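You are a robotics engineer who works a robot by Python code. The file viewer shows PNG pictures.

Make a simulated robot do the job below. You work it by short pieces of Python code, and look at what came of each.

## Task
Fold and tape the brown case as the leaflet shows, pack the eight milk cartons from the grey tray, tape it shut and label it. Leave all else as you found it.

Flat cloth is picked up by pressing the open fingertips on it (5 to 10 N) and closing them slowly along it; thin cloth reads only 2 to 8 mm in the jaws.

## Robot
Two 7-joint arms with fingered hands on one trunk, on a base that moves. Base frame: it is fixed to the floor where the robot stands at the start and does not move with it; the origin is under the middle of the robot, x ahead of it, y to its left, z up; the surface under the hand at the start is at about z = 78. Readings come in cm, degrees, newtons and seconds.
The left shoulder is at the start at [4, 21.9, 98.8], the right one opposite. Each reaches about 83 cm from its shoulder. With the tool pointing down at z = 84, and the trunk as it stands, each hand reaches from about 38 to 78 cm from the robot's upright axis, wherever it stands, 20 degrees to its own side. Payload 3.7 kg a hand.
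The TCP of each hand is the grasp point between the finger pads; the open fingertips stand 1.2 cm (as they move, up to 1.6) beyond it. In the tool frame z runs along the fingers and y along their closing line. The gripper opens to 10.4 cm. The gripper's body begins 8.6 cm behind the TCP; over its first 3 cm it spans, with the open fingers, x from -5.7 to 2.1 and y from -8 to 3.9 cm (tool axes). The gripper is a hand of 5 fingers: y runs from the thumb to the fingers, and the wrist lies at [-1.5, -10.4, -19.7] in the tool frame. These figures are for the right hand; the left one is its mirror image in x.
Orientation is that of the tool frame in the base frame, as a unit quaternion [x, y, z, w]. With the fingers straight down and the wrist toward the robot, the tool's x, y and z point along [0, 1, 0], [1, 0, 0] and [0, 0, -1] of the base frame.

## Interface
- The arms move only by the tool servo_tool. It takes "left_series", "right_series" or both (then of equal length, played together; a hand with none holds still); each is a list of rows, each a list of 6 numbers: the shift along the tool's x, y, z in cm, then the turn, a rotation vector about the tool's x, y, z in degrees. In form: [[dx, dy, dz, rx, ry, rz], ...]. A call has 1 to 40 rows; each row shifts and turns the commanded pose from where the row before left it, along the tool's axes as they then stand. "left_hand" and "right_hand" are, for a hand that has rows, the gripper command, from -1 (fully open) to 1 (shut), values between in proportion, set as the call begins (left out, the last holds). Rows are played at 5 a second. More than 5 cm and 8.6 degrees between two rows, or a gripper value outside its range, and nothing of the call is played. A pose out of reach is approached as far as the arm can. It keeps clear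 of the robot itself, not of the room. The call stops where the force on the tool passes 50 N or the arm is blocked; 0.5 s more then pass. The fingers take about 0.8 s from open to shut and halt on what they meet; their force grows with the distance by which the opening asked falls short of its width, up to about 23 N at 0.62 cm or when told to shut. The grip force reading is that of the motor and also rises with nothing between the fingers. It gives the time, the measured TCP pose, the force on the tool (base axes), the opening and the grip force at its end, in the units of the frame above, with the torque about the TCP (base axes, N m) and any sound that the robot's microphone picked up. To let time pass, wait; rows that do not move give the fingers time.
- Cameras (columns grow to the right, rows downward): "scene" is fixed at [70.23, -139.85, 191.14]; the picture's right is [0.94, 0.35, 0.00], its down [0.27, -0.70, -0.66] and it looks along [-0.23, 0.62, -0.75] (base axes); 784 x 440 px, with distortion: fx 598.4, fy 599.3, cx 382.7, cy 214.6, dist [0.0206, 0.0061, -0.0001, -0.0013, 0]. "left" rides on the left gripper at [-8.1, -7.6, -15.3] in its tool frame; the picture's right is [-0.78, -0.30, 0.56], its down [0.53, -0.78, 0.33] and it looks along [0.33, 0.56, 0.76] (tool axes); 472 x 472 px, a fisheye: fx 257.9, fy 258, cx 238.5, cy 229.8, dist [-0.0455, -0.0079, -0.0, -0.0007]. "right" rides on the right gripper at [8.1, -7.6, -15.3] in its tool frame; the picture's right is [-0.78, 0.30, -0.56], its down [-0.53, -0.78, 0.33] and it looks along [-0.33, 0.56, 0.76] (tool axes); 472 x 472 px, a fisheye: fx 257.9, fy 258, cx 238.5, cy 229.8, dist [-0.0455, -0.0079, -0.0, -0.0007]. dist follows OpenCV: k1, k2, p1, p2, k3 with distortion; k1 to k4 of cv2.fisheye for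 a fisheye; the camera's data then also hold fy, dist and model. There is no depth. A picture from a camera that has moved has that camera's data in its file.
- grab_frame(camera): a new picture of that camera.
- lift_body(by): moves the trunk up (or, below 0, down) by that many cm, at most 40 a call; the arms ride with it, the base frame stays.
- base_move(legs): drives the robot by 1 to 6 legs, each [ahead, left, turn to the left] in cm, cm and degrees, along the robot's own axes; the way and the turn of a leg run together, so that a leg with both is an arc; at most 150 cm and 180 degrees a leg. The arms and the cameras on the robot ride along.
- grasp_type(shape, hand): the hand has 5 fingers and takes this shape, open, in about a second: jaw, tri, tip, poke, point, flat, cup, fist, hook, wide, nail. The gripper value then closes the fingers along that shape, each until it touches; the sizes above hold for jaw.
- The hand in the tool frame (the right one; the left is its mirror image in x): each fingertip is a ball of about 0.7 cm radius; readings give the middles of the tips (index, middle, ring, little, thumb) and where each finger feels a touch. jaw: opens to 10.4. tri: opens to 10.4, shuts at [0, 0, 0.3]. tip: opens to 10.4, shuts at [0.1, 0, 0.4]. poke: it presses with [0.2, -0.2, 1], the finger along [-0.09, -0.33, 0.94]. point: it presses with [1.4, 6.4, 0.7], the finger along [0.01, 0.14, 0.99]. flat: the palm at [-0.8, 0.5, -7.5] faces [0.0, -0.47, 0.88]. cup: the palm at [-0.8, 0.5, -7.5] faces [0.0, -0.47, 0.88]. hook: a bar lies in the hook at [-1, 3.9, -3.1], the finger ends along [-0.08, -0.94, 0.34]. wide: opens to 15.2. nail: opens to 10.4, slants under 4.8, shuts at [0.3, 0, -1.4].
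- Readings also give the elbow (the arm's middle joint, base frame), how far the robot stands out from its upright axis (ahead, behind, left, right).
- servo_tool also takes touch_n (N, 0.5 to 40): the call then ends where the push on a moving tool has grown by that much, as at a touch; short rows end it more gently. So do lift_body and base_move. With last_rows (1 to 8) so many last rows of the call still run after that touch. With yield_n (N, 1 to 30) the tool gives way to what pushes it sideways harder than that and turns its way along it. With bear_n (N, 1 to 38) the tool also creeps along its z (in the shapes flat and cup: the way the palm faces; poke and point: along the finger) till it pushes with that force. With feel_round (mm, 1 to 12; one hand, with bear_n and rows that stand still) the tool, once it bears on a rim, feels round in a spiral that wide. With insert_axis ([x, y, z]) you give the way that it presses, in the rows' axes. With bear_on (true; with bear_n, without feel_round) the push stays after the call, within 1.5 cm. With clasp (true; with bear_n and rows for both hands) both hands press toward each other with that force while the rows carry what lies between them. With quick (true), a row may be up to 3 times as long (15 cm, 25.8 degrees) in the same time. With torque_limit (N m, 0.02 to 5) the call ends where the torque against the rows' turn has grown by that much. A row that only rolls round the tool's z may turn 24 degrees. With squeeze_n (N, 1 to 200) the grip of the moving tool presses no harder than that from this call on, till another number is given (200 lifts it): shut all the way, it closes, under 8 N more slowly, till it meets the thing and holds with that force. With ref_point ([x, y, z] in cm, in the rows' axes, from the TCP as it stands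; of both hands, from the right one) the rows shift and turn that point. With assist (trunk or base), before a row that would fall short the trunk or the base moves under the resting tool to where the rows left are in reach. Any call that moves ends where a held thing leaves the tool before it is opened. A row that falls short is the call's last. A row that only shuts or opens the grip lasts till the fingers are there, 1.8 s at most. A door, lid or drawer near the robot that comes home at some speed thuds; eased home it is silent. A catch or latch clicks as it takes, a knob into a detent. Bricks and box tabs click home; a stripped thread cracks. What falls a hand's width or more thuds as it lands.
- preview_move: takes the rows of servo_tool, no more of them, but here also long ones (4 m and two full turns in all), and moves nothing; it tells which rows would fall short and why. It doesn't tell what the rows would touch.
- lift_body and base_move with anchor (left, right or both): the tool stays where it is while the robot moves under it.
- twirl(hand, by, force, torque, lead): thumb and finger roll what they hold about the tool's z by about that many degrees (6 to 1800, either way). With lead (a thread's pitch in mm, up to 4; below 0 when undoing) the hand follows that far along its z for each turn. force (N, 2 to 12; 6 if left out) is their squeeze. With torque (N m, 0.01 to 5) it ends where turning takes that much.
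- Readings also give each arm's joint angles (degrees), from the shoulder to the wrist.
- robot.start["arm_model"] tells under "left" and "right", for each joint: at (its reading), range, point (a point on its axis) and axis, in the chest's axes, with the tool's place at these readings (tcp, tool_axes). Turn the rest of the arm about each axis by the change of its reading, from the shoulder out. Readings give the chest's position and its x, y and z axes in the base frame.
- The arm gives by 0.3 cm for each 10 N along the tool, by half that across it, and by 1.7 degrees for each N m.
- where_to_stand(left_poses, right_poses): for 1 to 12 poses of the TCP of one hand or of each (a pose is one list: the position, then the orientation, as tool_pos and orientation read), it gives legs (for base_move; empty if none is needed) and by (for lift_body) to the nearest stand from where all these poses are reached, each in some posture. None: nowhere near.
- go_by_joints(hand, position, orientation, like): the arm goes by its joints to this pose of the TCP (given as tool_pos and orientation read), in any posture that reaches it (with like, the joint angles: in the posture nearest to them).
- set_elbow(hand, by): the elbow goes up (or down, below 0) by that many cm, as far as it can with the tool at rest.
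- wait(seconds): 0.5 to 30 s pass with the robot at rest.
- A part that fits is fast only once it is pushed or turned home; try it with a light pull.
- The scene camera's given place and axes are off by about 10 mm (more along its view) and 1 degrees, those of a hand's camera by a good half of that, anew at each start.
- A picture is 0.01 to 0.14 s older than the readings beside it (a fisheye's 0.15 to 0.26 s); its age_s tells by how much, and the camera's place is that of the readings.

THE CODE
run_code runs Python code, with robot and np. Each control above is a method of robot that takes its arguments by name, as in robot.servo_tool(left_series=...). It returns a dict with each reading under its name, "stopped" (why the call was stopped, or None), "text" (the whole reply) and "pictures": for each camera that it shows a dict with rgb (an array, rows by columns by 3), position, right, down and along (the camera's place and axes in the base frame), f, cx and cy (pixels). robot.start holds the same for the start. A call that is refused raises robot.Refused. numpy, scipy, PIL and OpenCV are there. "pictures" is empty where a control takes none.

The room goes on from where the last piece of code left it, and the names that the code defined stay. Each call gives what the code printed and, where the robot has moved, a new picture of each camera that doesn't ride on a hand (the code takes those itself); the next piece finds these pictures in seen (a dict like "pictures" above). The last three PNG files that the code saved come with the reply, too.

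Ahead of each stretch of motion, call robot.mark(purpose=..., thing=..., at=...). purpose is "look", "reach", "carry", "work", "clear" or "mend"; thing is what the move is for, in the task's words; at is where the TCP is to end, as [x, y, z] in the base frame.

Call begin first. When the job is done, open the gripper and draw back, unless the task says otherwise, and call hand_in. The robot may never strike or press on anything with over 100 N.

Request:
begin()

```text
The code runs in /workdir/runs/start0.
time: 0.0
left_tool_pos: [48.89, -4.5, 94.64]
left_orientation: [0.708, 0.707, 0.001, -0.001]
left_wrist_force: [-0.9, -0.3, -0.5]
left_torque: [0.02, 0.02, 0.01]
left_finger_gap: 10.38
left_grip_force: 0.0
left_shape: jaw
left_fingertips: [[-0.55, 5.87, 0.35], [1.11, 5.95, 0.39], [2.82, 5.95, -0.06], [4.32, 5.77, -1.91], [-0.02, -5.91, 0.16]]
left_joint angles: [87.2, 2.5, -56.5, 92.3, 46.5, -115.2, 67.3]
left_elbow: [35.72, 21.78, 98.14]
right_tool_pos: [33.49, -37.19, 92.52]
right_orientation: [0.707, 0.707, 0.002, -0.001]
right_wrist_force: [-0.1, 0.3, -0.1]
right_torque: [-0.03, 0.0, 0.0]
right_finger_gap: 10.38
right_grip_force: 0.1
right_shape: jaw
right_fingertips: [[0.58, 5.77, 0.26], [-1.05, 5.97, 0.38], [-2.74, 5.88, 0.0], [-4.25, 5.71, -1.94], [-0.02, -5.93, 0.22]]
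right_joint angles: [35.1, 125.4, -21.9, 131.7, 105.7, -50.5, 29.6]
right_elbow: [-4.69, -48.3, 114.37]
trunk travel left (down, up): [-22.5, 24.6]
robot x, y, heading: [0.28, 0.31, -0.1]
stands out: [56.5, 42.8, 28.4, 56.1]
chest position: [0.09, -0.29, 98.73]
chest axes: [[1.0, 0.0, -0.0004], [0.0, 1.0, 0.002], [0.0004, -0.002, 1.0]]
at 0 s; pictures: scene
```

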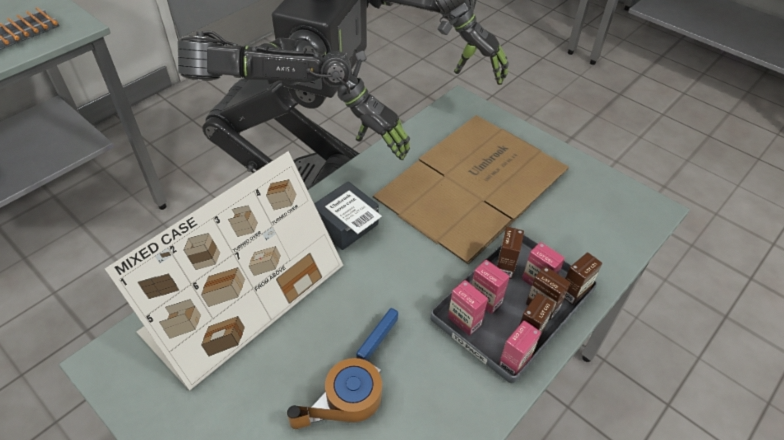

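```python
import numpy as np, cv2, json
from PIL import Image
print(robot.start.keys())
print(robot.start['text'] if 'text' in robot.start else '')
print(robot.start['arm_model'])
pics={}
for c in ['scene','left','right']:
    r=robot.grab_frame(camera=c)
    print(r.keys())
    p=r['pictures'][c]
    pics[c]=p
    print({k:v for k,v in p.items() if k!='rgb'})
im=pics['scene']['rgb']
Image.fromarray(im[140:400,90:360]).resize((1350,1300),Image.LANCZOS).save('leaflet.png')
Image.fromarray(pics['left']['rgb']).resize((944,944),Image.LANCZOS).save('l.png')
Image.fromarray(pics['right']['rgb']).resize((944,944),Image.LANCZOS).save('r.png')
```

```text
dict_keys(['stopped', 'text', 'time', 'left_tool_pos', 'left_orientation', 'left_wrist_force', 'left_torque', 'left_finger_gap', 'left_grip_force', 'left_shape', 'left_fingertips', 'left_joint angles', 'left_elbow', 'right_tool_pos', 'right_orientation', 'right_wrist_force', 'right_torque', 'right_finger_gap', 'right_grip_force', 'right_shape', 'right_fingertips', 'right_joint angles', 'right_elbow', 'trunk travel left (down, up)', 'robot x, y, heading', 'stands out', 'chest position', 'chest axes', 'pictures', 'arm_model'])
time: 0.0
left_tool_pos: [48.89, -4.5, 94.64]
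left_orientation: [0.708, 0.707, 0.001, -0.001]
left_wrist_force: [-0.9, -0.3, -0.5]
left_torque: [0.02, 0.02, 0.01]
left_finger_gap: 10.38
left_grip_force: 0.0
left_shape: jaw
left_fingertips: [[-0.55, 5.87, 0.35], [1.11, 5.95, 0.39], [2.82, 5.95, -0.06], [4.32, 5.77, -1.91], [-0.02, -5.91, 0.16]]
left_joint angles: [87.2, 2.5, -56.5, 92.3, 46.5, -115.2, 67.3]
left_elbow: [35.72, 21.78, 98.14]
right_tool_pos: [33.49, -37.19, 92.52]
right_orientation: [0.707, 0.707, 0.002, -0.001]
right_wrist_force: [-0.1, 0.3, -0.1]
right_torque: [-0.03, 0.0, 0.0]
right_finger_gap: 10.38
right_grip_force: 0.1
right_shape: jaw
right_fingertips: [[0.58, 5.77, 0.26], [-1.05, 5.97, 0.38], [-2.74, 5.88, 0.0], [-4.25, 5.71, -1.94], [-0.02, -5.93, 0.22]]
right_joint angles: [35.1, 125.4, -21.9, 131.7, 105.7, -50.5, 29.6]
right_elbow: [-4.69, -48.3, 114.37]
trunk travel left (down, up): [-22.5, 24.6]
robot x, y, heading: [0.28, 0.31, -0.1]
stands out: [56.5, 42.8, 28.4, 56.1]
chest position: [0.09, -0.29, 98.73]
chest axes: [[1.0, 0.0, -0.0004], [0.0, 1.0, 0.002], [0.0004, -0.002, 1.0]]
{'left': {'at': [87.15, 2.46, -56.53, 92.31, 46.46, -115.18, 67.32], 'range': [[-66.0, 170.0], [-23.0, 147.0], [-147.0, 147.0], [2.0, 144.0], [-164.0, 164.0], [-115.0, 115.0], [-172.0, 172.0]], 'point': [[3.96, 15.26, 0.03], [3.96, 22.11, 0.02], [13.46, 22.51, -0.45], [35.74, 21.8, -0.45], [37.95, 14.01, 4.67], [38.4, -2.58, 15.67], [41.71, -2.6, 11.28]], 'axis': [[0.0, -1.0, 0.002], [0.0493, 0.002, 0.9988], [-0.9979, -0.0427, 0.0493], [-0.0175, -0.5526, -0.8333], [-0.0226, 0.8334, -0.5522], [-0.7366, -0.3874, -0.5544], [-0.6021, 0.0022, 0.7984]], 'slides': [False, False, False, False, False, False, False], 'tcp': [48.85, -4.14, -4.05], 'tool_axes': [[-0.0001, 1.0, -0.0029], [1.0, 0.0001, 0.0003], [0.0003, -0.0029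, -1.0]]}, 'right': {'at': [35.08, 125.42, -21.94, 131.72, 105.67, -50.54, 29.57], 'range': [[-66.0, 170.0], [-23.0, 147.0], [-147.0, 147.0], [2.0, 144.0], [-164.0, 164.0], [-115.0, 115.0], [-172.0, 172.0]], 'point': [[3.96, -14.87, 0.09], [3.96, -21.72, 0.1], [0.79, -29.47, 4.63], [-4.74, -47.97, 15.76], [4.61, -45.91, 15.88], [22.91, -38.33, 13.81], [26.22, -38.35, 9.42]], 'axis': [[0.0, -1.0, 0.002], [-0.8181, -0.0011, -0.5751], [-0.3333, -0.814, 0.4757], [-0.1291, 0.5392, 0.8322], [0.9189, 0.3805, -0.104], [0.3938, -0.869, 0.2996], [0.6023, -0.0023, -0.7983]], 'slides': [False, False, False, False, False, False, False], 'tcp': [33.36, -36.89, -5.92], 'tool_axes': [[0.0002, 1.0, -0.0028], [1.0, -0.0002, 0.0006], [0.0006, -0.0028, -1.0]]}}
dict_keys(['stopped', 'text', 'taken', 'pictures'])
{'position': array([  70.23, -139.85,  191.14]), 'right': array([0.9355, 0.3534, 0.    ]), 'down': array([ 0.2661, -0.7044, -0.658 ]), 'along': array([-0.2325,  0.6155, -0.753 ]), 'f': 598.4, 'cx': 382.7, 'cy': 214.6, 'fy': 599.3, 'dist': array([ 0.0206,  0.0061, -0.0001, -0.0013,  0.    ]), 'model': 'radial', 'age_s': 0.026}
dict_keys(['stopped', 'text', 'taken', 'pictures'])
{'position': array([ 41.29, -12.81, 109.98]), 'right': array([-0.2969, -0.7758, -0.5568]), 'down': array([-0.7771,  0.5351, -0.3313]), 'along': array([ 0.555 ,  0.3342, -0.7618]), 'f': 257.9, 'cx': 238.5, 'cy': 229.8, 'fy': 258.0, 'dist': array([-0.0455, -0.0079, -0.    , -0.0007]), 'model': 'fisheye', 'age_s': 0.164}
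dict_keys(['stopped', 'text', 'taken', 'pictures'])
{'position': array([ 25.8 , -29.15, 107.83]), 'right': array([ 0.2959, -0.7756,  0.5575]), 'down': array([-0.7762, -0.5355, -0.333 ]), 'along': array([ 0.5568, -0.3342, -0.7605]), 'f': 257.9, 'cx': 238.5, 'cy': 229.8, 'fy': 258.0, 'dist': array([-0.0455, -0.0079, -0.    , -0.0007]), 'model': 'fisheye', 'age_s': 0.178}
at 0 s; pictures: leaflet.png, l.png, r.png
```

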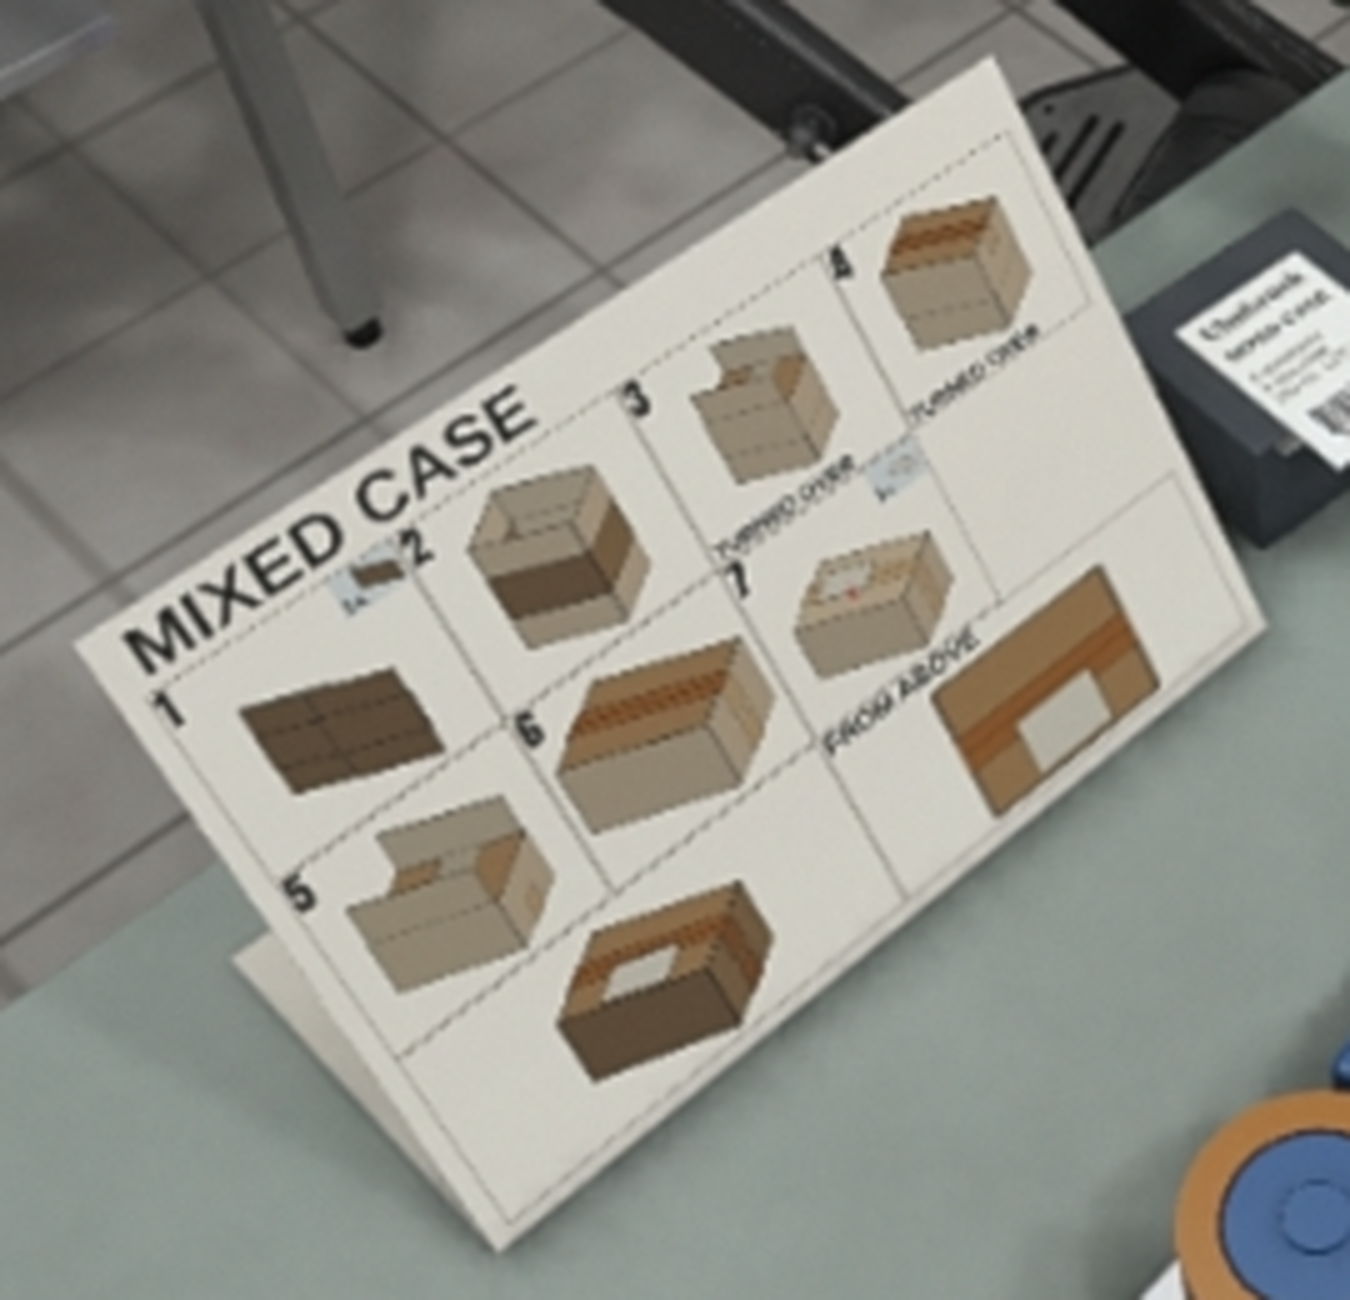

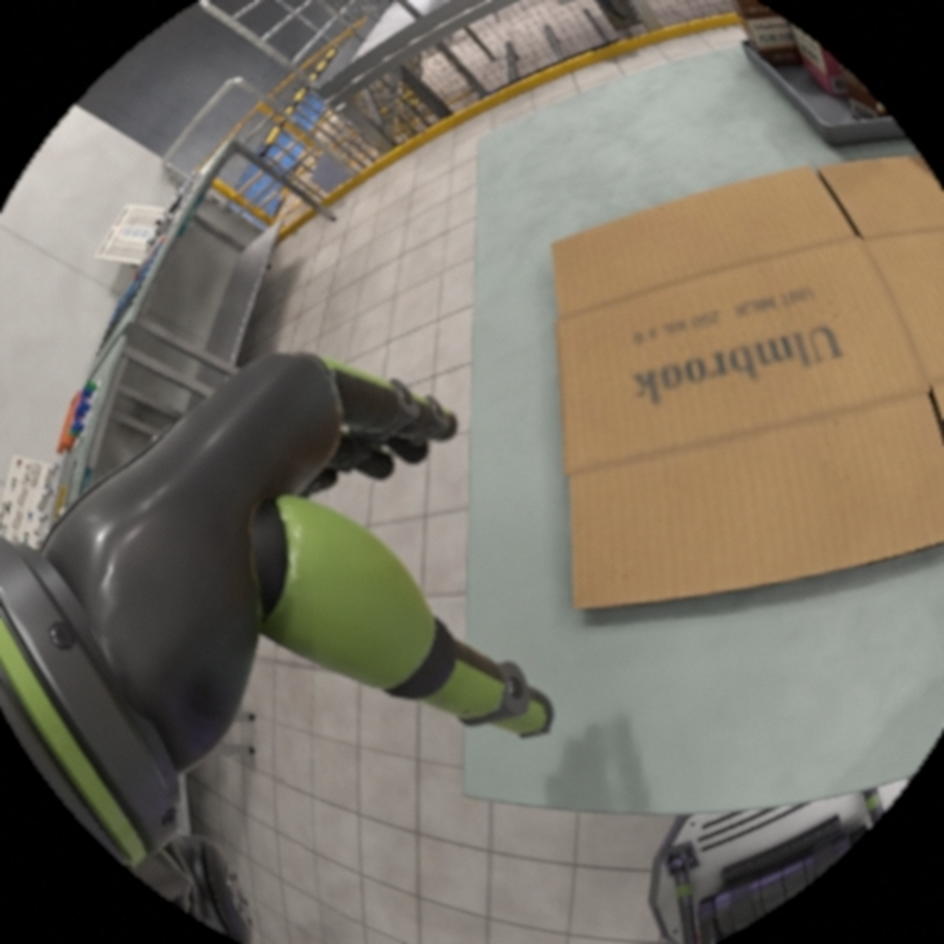

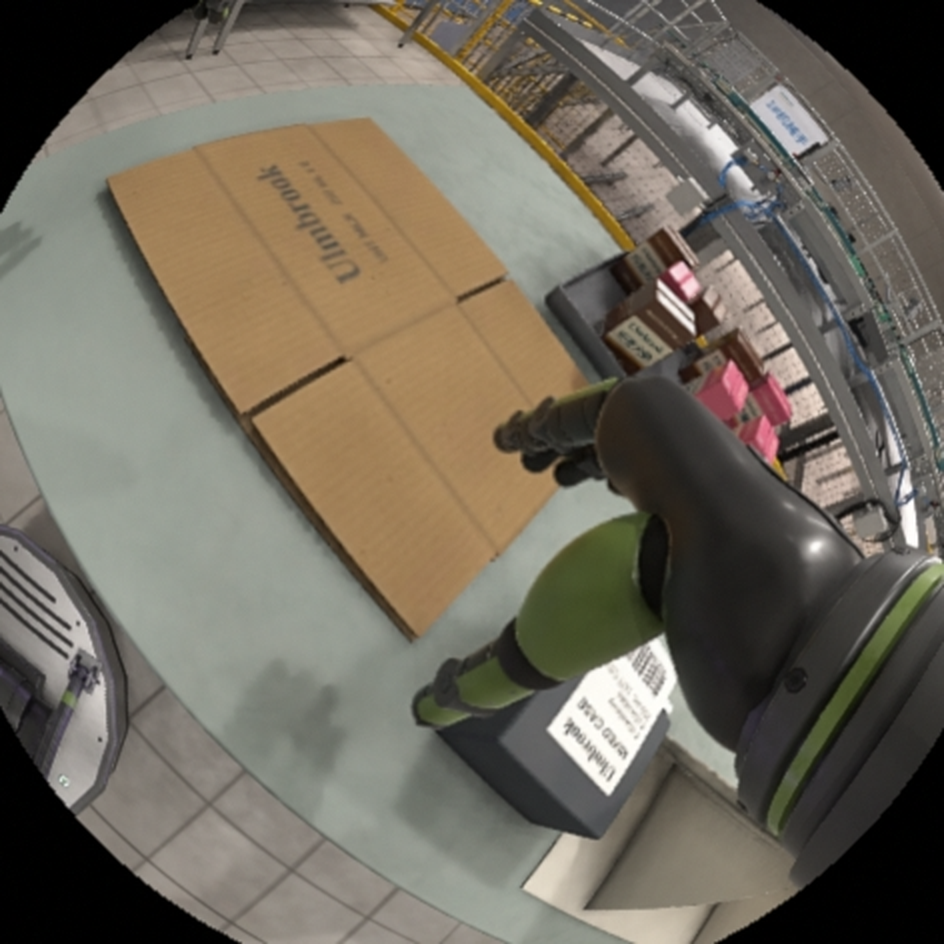

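```python
import numpy as np, cv2
from PIL import Image, ImageDraw
from scipy.spatial.transform import Rotation as R
np.set_printoptions(precision=2,suppress=True,linewidth=160)
def KD(p):
    return np.array([[p['f'],0,p['cx']],[0,p.get('fy',p['f']),p['cy']],[0,0,1.]]), np.array(p['dist'],float)
def Rc(p): return np.array([p['right'],p['down'],p['along']],float)
def proj(p,X):
    X=np.atleast_2d(np.array(X,float)); c=(X-np.array(p['position']))@Rc(p).T
    K,D=KD(p)
    if p['model']=='fisheye':
        r=np.hypot(c[:,0],c[:,1]); th=np.arctan2(r,c[:,2])
        td=th*(1+D[0]*th**2+D[1]*th**4+D[2]*th**6+D[3]*th**8)
        s=td/np.maximum(r,1e-9)
        uv=np.stack([K[0,0]*c[:,0]*s+K[0,2],K[1,1]*c[:,1]*s+K[1,2]],1)
        uv[th>1.35]=-1000
        return uv
    x=c[:,0]/c[:,2]; y=c[:,1]/c[:,2]; r2=x*x+y*y
    k=1+D[0]*r2+D[1]*r2**2+D[4]*r2**3
    xd=x*k+2*D[2]*x*y+D[3]*(r2+2*x*x); yd=y*k+D[2]*(r2+2*y*y)+2*D[3]*x*y
    return np.stack([K[0,0]*xd+K[0,2],K[1,1]*yd+K[1,2]],1)
def ray(p,uv):
    uv=np.atleast_2d(np.array(uv,float)); K,D=KD(p)
    if p['model']=='fisheye':
        x=(uv[:,0]-K[0,2])/K[0,0]; y=(uv[:,1]-K[1,2])/K[1,1]; td=np.hypot(x,y); th=td.copy()
        for i in range(30): th=td/(1+D[0]*th**2+D[1]*th**4+D[2]*th**6+D[3]*th**8)
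        s=np.sin(th)/np.maximum(td,1e-9); d=np.stack([x*s,y*s,np.cos(th)],1)
    else:
        n=cv2.undistortPoints(uv.reshape(-1,1,2),K,D).reshape(-1,2); d=np.c_[n,np.ones(len(n))]
        d/=np.linalg.norm(d,axis=1)[:,None]
    return d@Rc(p)
def onz(p,uv,z):
    d=ray(p,uv); o=np.array(p['position'],float); t=(z-o[2])/d[:,2]; return o+d*t[:,None]
def tri(obs):
    A=np.zeros((3,3)); b=np.zeros(3)
    for p,uv in obs:
        d=ray(p,uv)[0]; M=np.eye(3)-np.outer(d,d); A+=M; b+=M@np.array(p['position'])
    X=np.linalg.solve(A,b)
    return X,[float(np.round(np.linalg.norm(np.cross(ray(p,uv)[0],X-np.array(p['position']))),2)) for p,uv in obs]
def ortho(p,z,x0,x1,y0,y1,s=10,grid=5):
    # picture: up = +x, left = +y
    xs=x1-(np.arange(int((x1-x0)*s))+.5)/s; ys=y1-(np.arange(int((y1-y0)*s))+.5)/s
    Y,X=np.meshgrid(ys,xs); uv=proj(p,np.c_[X.ravel(),Y.ravel(),np.full(X.size,z)]).astype(np.float32)
    o=cv2.remap(p['rgb'],uv[:,0].reshape(X.shape),uv[:,1].reshape(X.shape),cv2.INTER_CUBIC)
    o=np.ascontiguousarray(o)
    if grid:
        for x in np.arange(np.ceil(x0/grid)*grid,x1,grid):
            for y in np.arange(np.ceil(y0/grid)*grid,y1,grid):
                cv2.drawMarker(o,(int((y1-y)*s),int((x1-x)*s)),(255,0,0),cv2.MARKER_CROSS,5,1)
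            cv2.putText(o,str(int(x)),(2,int((x1-x)*s)+4),0,.45,(255,255,0),1)
        for y in np.arange(np.ceil(y0/grid)*grid,y1,grid):
            cv2.putText(o,str(int(y)),(int((y1-y)*s)-12,12),0,.45,(255,255,0),1)
    return o
def save(a,n): Image.fromarray(a).save(n)
def grab(c,n=1):
    ps=[robot.grab_frame(camera=c)['pictures'][c] for i in range(n)]
    p=dict(ps[-1]); p['rgb']=np.mean([q['rgb'].astype(float) for q in ps],0).round().astype(np.uint8); return p
def crop(p,u0,v0,u1,v1,s,name=None,tick=10):
    im=p['rgb'] if isinstance(p,dict) else p
    o=np.array(Image.fromarray(im[v0:v1,u0:u1]).resize(((u1-u0)*s,(v1-v0)*s),Image.BICUBIC))
    if tick:
        for u in range(int(np.ceil(u0/tick))*tick,u1,tick):
            x=int((u-u0+.5)*s); cv2.line(o,(x,0),(x,6),(255,255,0),1)
            if u%(2*tick)==0: cv2.putText(o,str(u),(x-12,18),0,.4,(255,255,0),1)
        for v in range(int(np.ceil(v0/tick))*tick,v1,tick):
            y=int((v-v0+.5)*s); cv2.line(o,(0,y),(6,y),(255,255,0),1)
            if v%(2*tick)==0: cv2.putText(o,str(v),(8,y+4),0,.4,(255,255,0),1)
    if name: save(o,name)
    return o
S0=grab('scene',8); L0=grab('left',4); R0=grab('right',4)
save(ortho(S0,78,15,110,-115,15,10),'o.png')
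# leaflet rectified
src=np.float32([[90+75/5,140+645/5],[90+992/5,140+55/5],[90+1265/5,140+628/5],[90+498/5,140+1250/5]])-.5
H=cv2.getPerspectiveTransform(src,np.float32([[0,0],[1500,0],[1500,1060],[0,1060]]))
save(cv2.warpPerspective(S0['rgb'],H,(1500,1060),flags=cv2.INTER_LANCZOS4),'leaflet.png')
crop(S0,270,170,620,440,4,'c.png')
```

```text
at 0 s; pictures: o.png, leaflet.png, c.png
```

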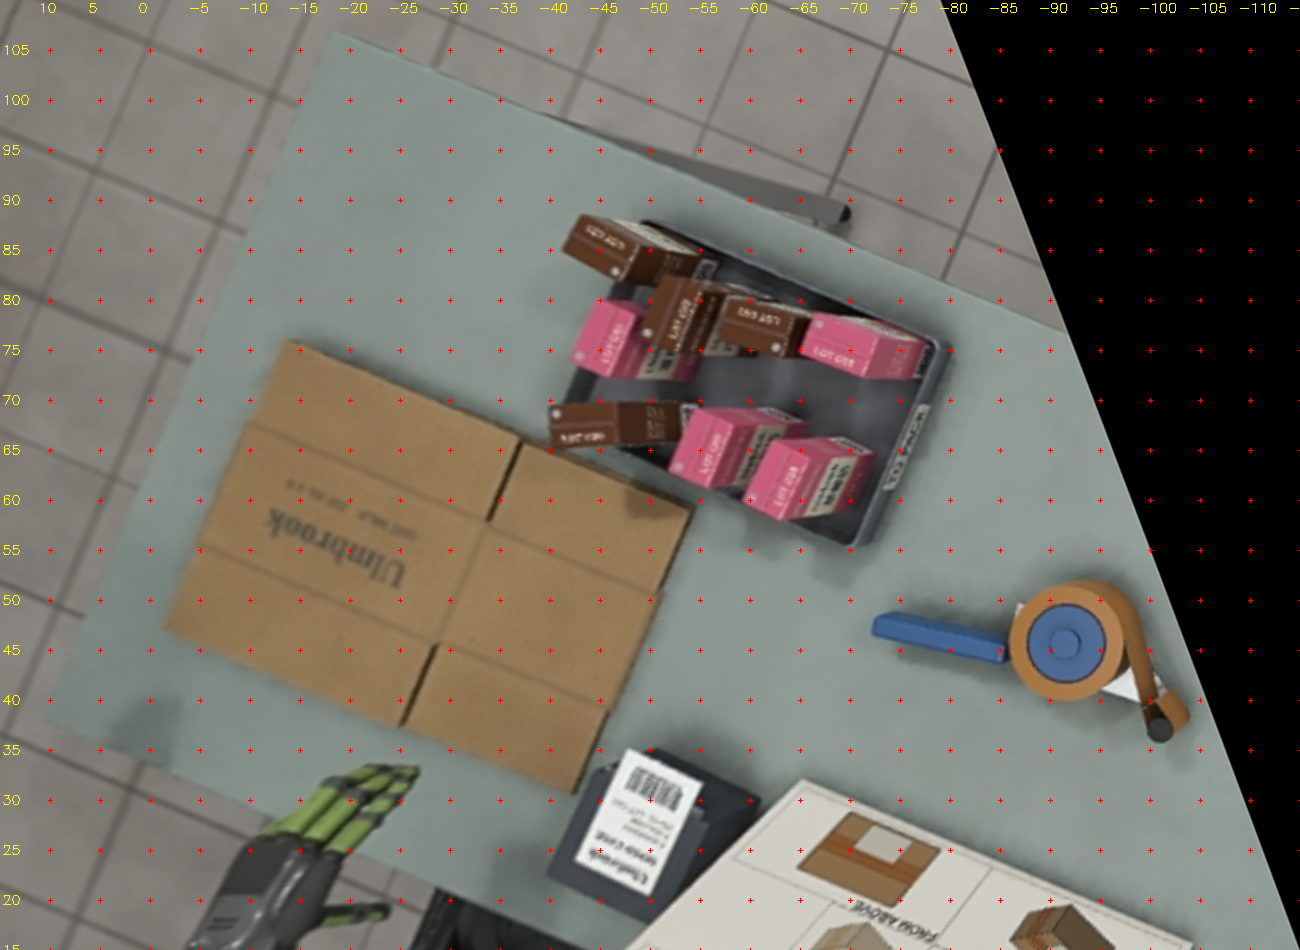

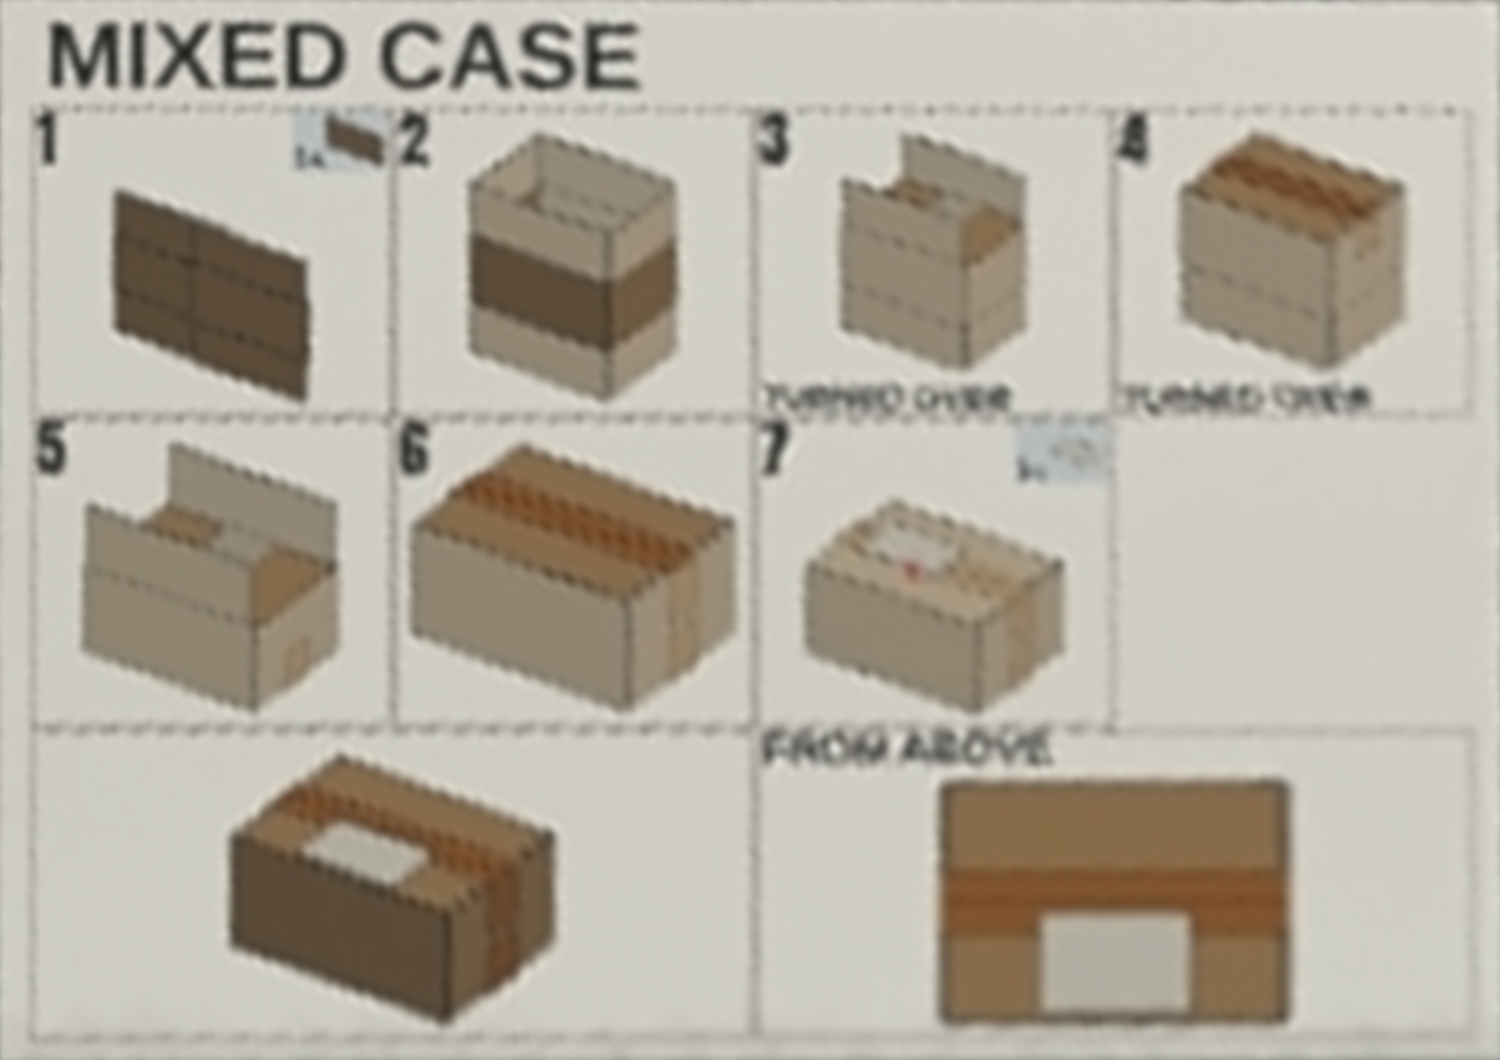

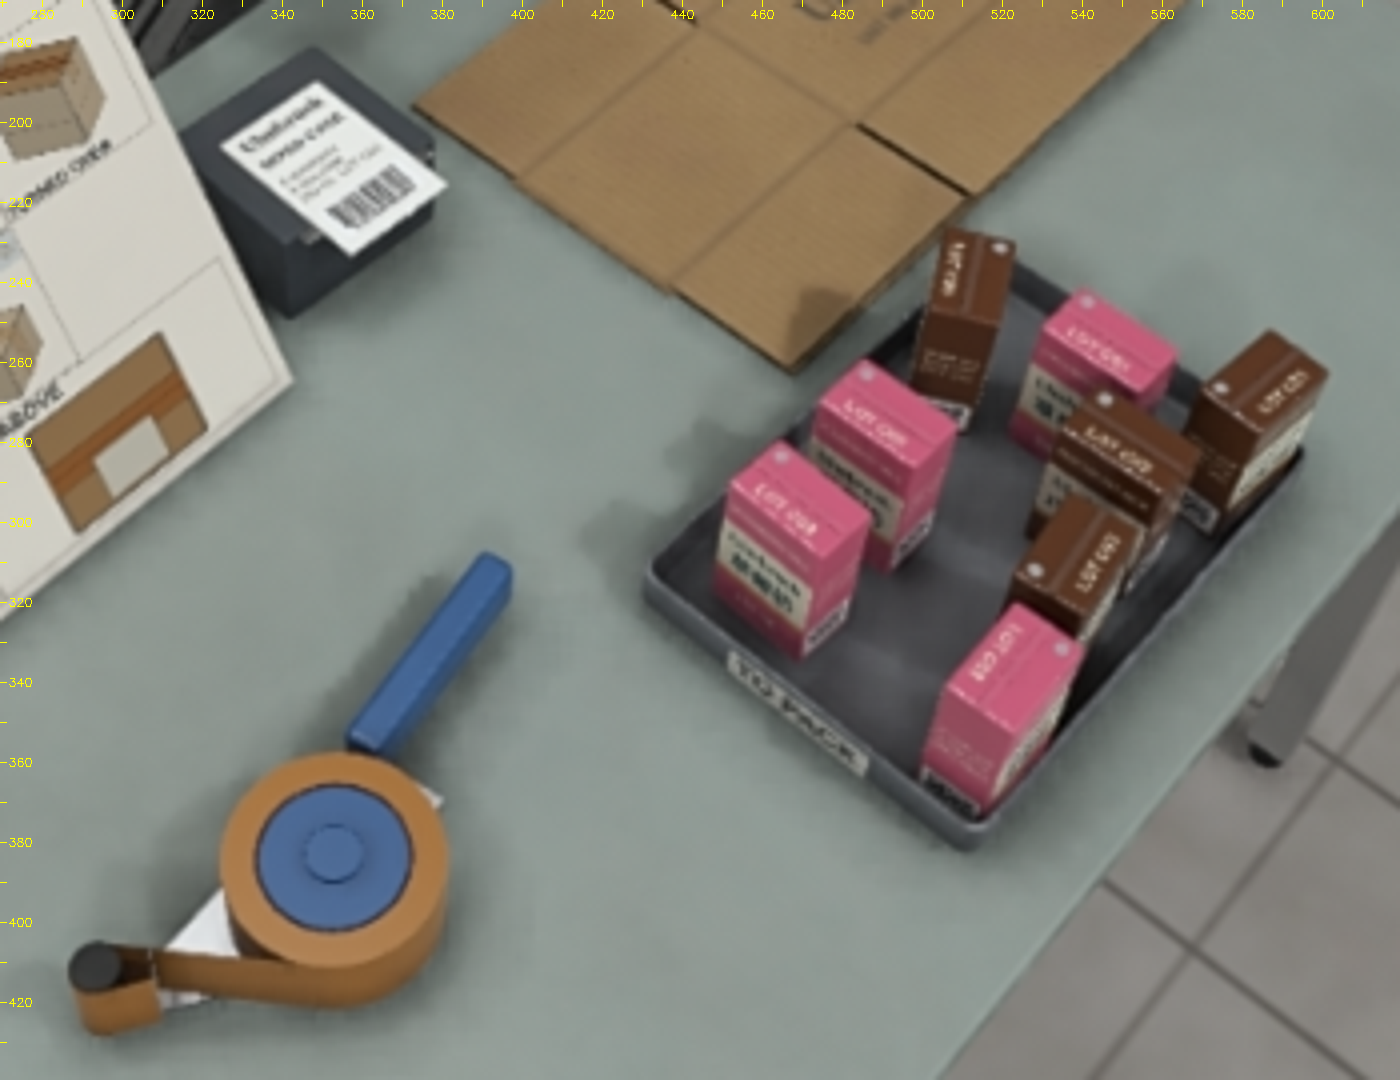

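```python
crop(S0,365,105,585,275,6,'a.png')
crop(R0,40,45,310,330,5,'b.png')
crop(L0,260,60,472,320,5,'c.png')
```

```text
at 0 s; pictures: a.png, b.png, c.png
```

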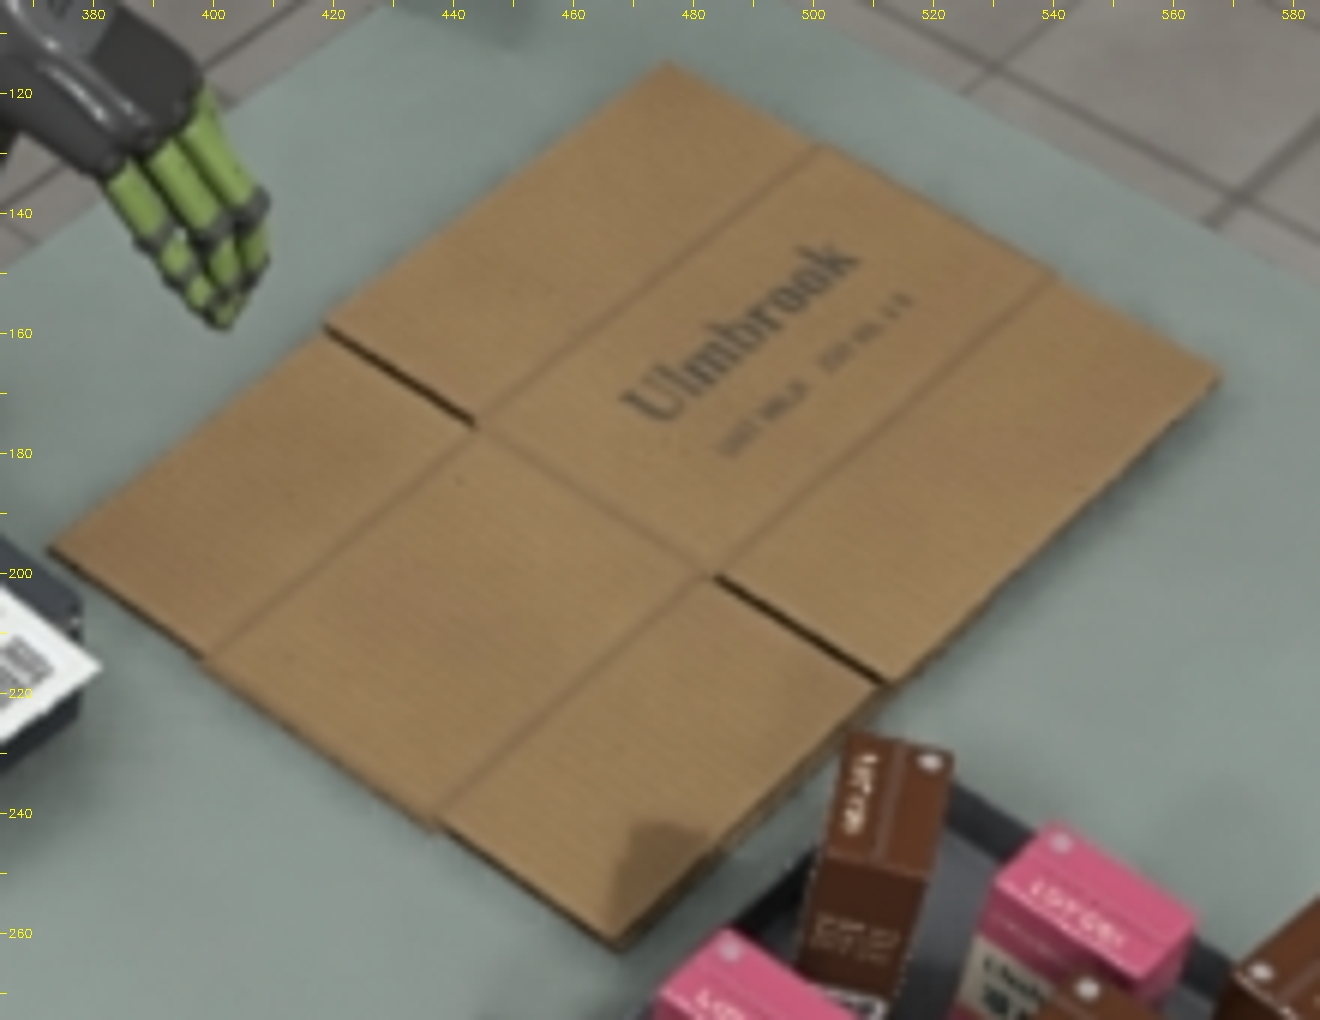

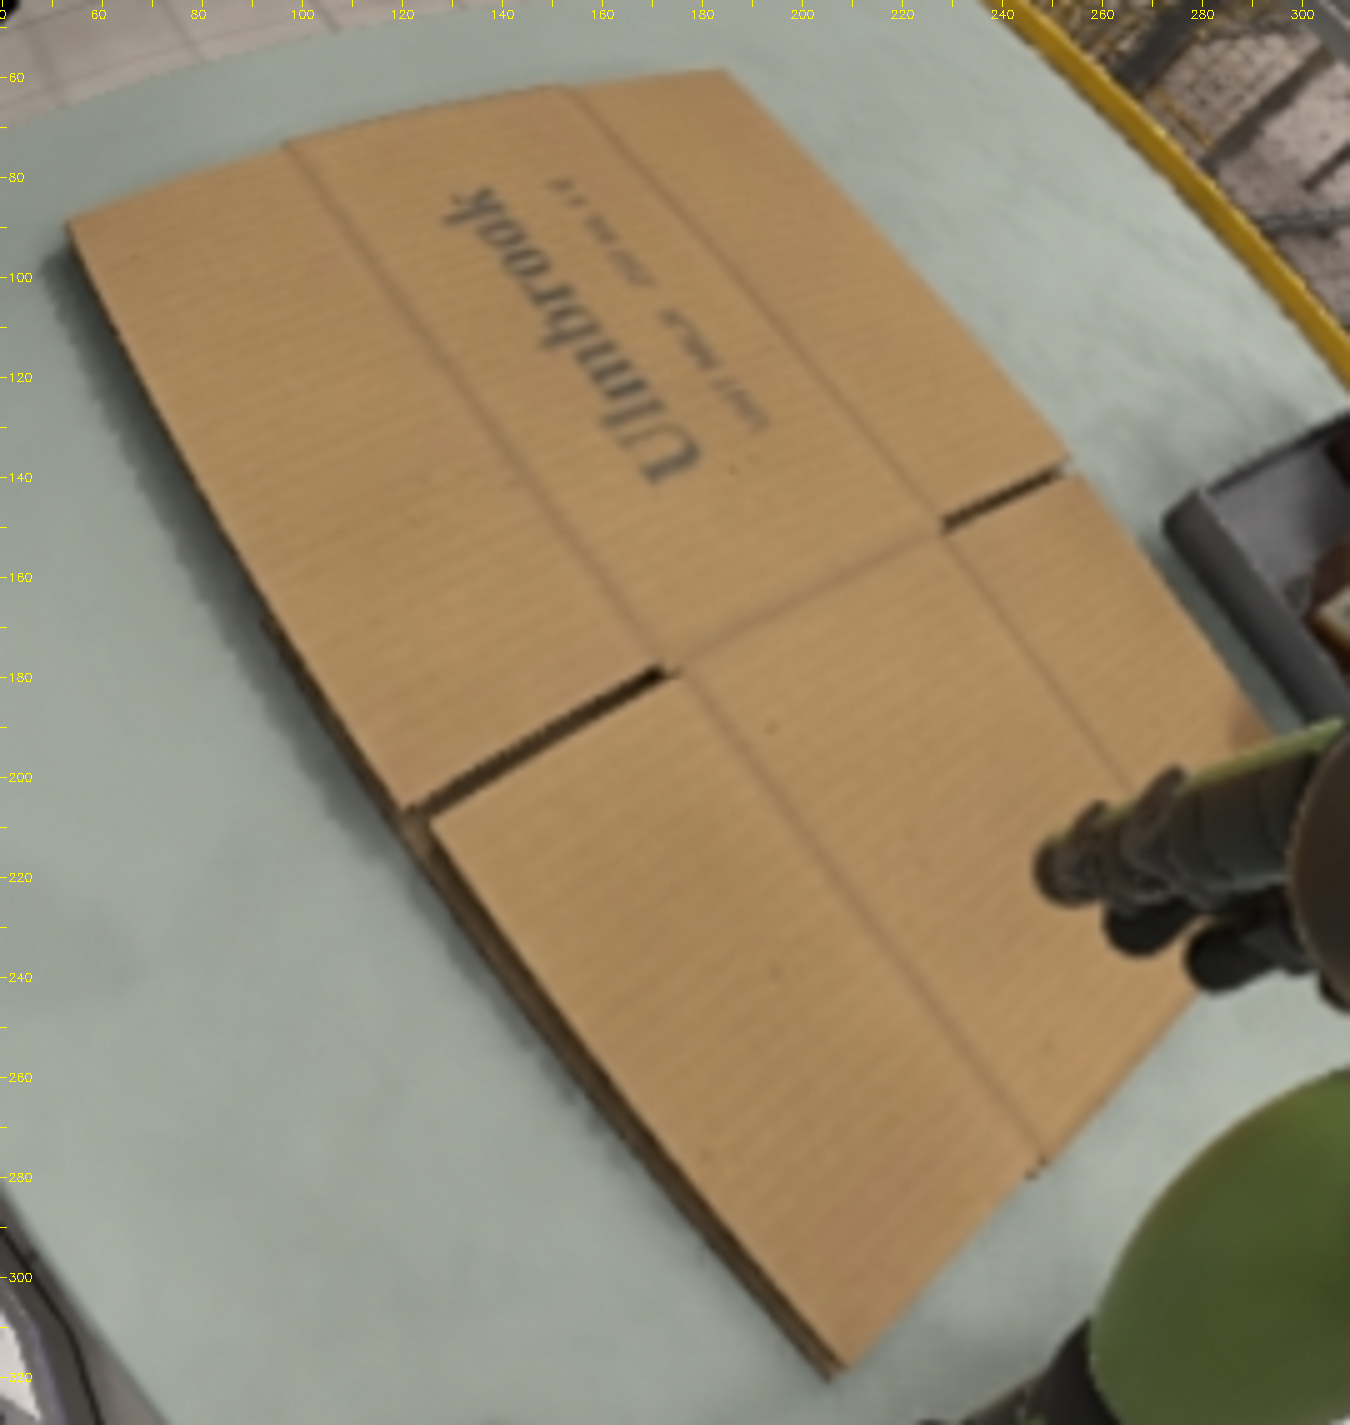

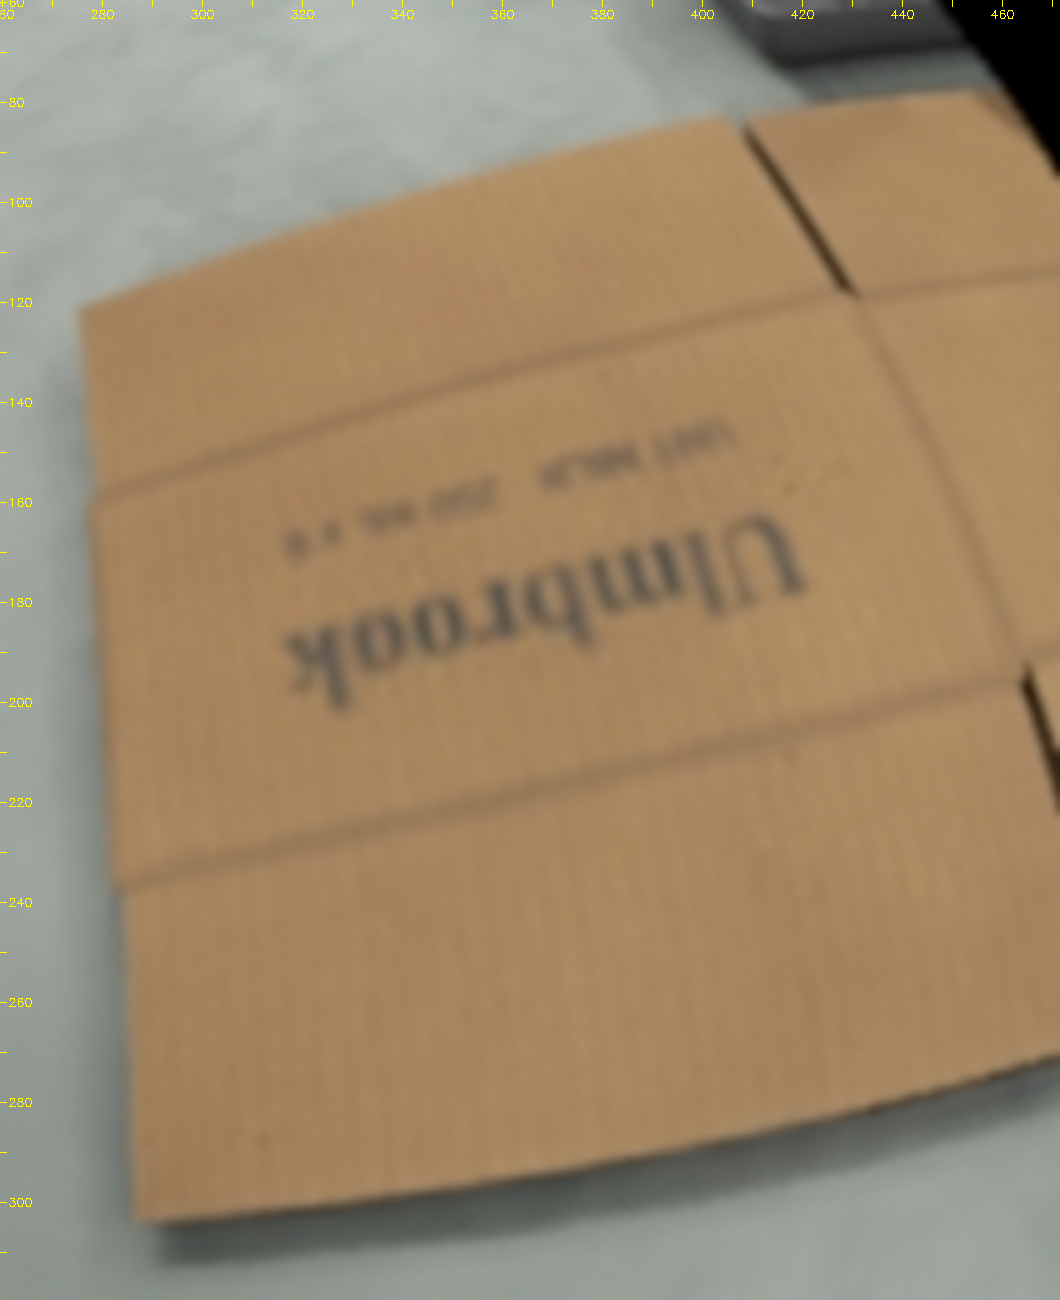

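```python
def cp(u0,v0,s): return lambda x,y:(u0+x/s-.5,v0+y/s-.5)
a=cp(365,105,6); b=cp(40,45,5); c=cp(260,60,5)
F={'nearL':(a(668,60),b(66,222),c(137,1221)),
 'wallnearL':(a(820,142),b(283,143),c(112,892)),
 'wallfarL':(a(1058,272),b(566,86),c(88,505)),
 'farL':(a(1222,375),b(725,68),c(78,310)),
 'slotfar_in':(a(714,577),b(940,532),c(858,298)),
 'slotfar_out':(a(888,686),b(1076,466),c(738,120)),
 'slotnear_in':(a(475,425),b(675,668),c(1025,672)),
 'slotnear_out':(a(322,327),b(415,812),None),
 'nearR':(a(47,547),b(848,1368),None),
 'wallnearR':(a(203,660),b(1050,1165),None),
 'spot':(a(459,480),b(771,727),None)}
for k,v in F.items():
    obs=[(p,uv) for p,uv in zip((S0,R0,L0),v) if uv is not None]
    print(k,*tri(obs), tri(obs[1:]) if len(obs)==3 else '')
print('table corner',tri([(S0,(457,84)),(L0,(232,397))]))
print('table corner far',tri([(S0,(688,209)),(L0,(239.5,69))]))
crop(S0,280,290,420,440,9,'a.png')
crop(R0,200,280,400,472,6,'b.png')
crop(R0,260,100,420,260,8,'c.png')
```

```text
nearL [48.46 -3.24 79.91] [0.99, 0.76, 1.31] (array([50.48, -1.31, 76.82]), [0.27, 0.27])
wallnearL [56.59 -6.27 79.97] [0.98, 0.69, 1.44] (array([59.92, -4.33, 76.39]), [0.04, 0.04])
wallfarL [ 68.58 -11.12  79.87] [0.8, 0.73, 1.41] (array([73.5 , -9.77, 76.18]), [0.24, 0.24])
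farL [ 76.64 -14.76  79.82] [0.97, 0.52, 1.46] (array([ 81.79, -13.89,  76.83]), [0.42, 0.42])
slotfar_in [ 58.79 -34.77  79.72] [0.97, 0.29, 1.06] (array([ 60.09, -35.01,  78.87]), [0.48, 0.48])
slotfar_out [ 66.99 -38.01  79.74] [1.03, 0.28, 1.17] (array([ 68.85, -38.49,  78.69]), [0.51, 0.51])
slotnear_in [ 47.1  -30.    79.92] [1.2, 0.17, 1.06] (array([ 48.2 , -30.07,  78.98]), [0.22, 0.22])
slotnear_out [ 38.41 -26.97  80.57] [0.73, 0.73] 
nearR [ 32.   -42.75  79.21] [1.2, 1.2] 
wallnearR [ 40.08 -46.33  79.2 ] [0.98, 0.98] 
spot [ 46.74 -33.39  80.03] [0.67, 0.67] 
table corner (array([39.08, 10.23, 79.22]), [1.1, 1.1])
table corner far (array([107.25, -17.29,  78.48]), [1.21, 1.21])
at 0 s; pictures: a.png, b.png, c.png
```

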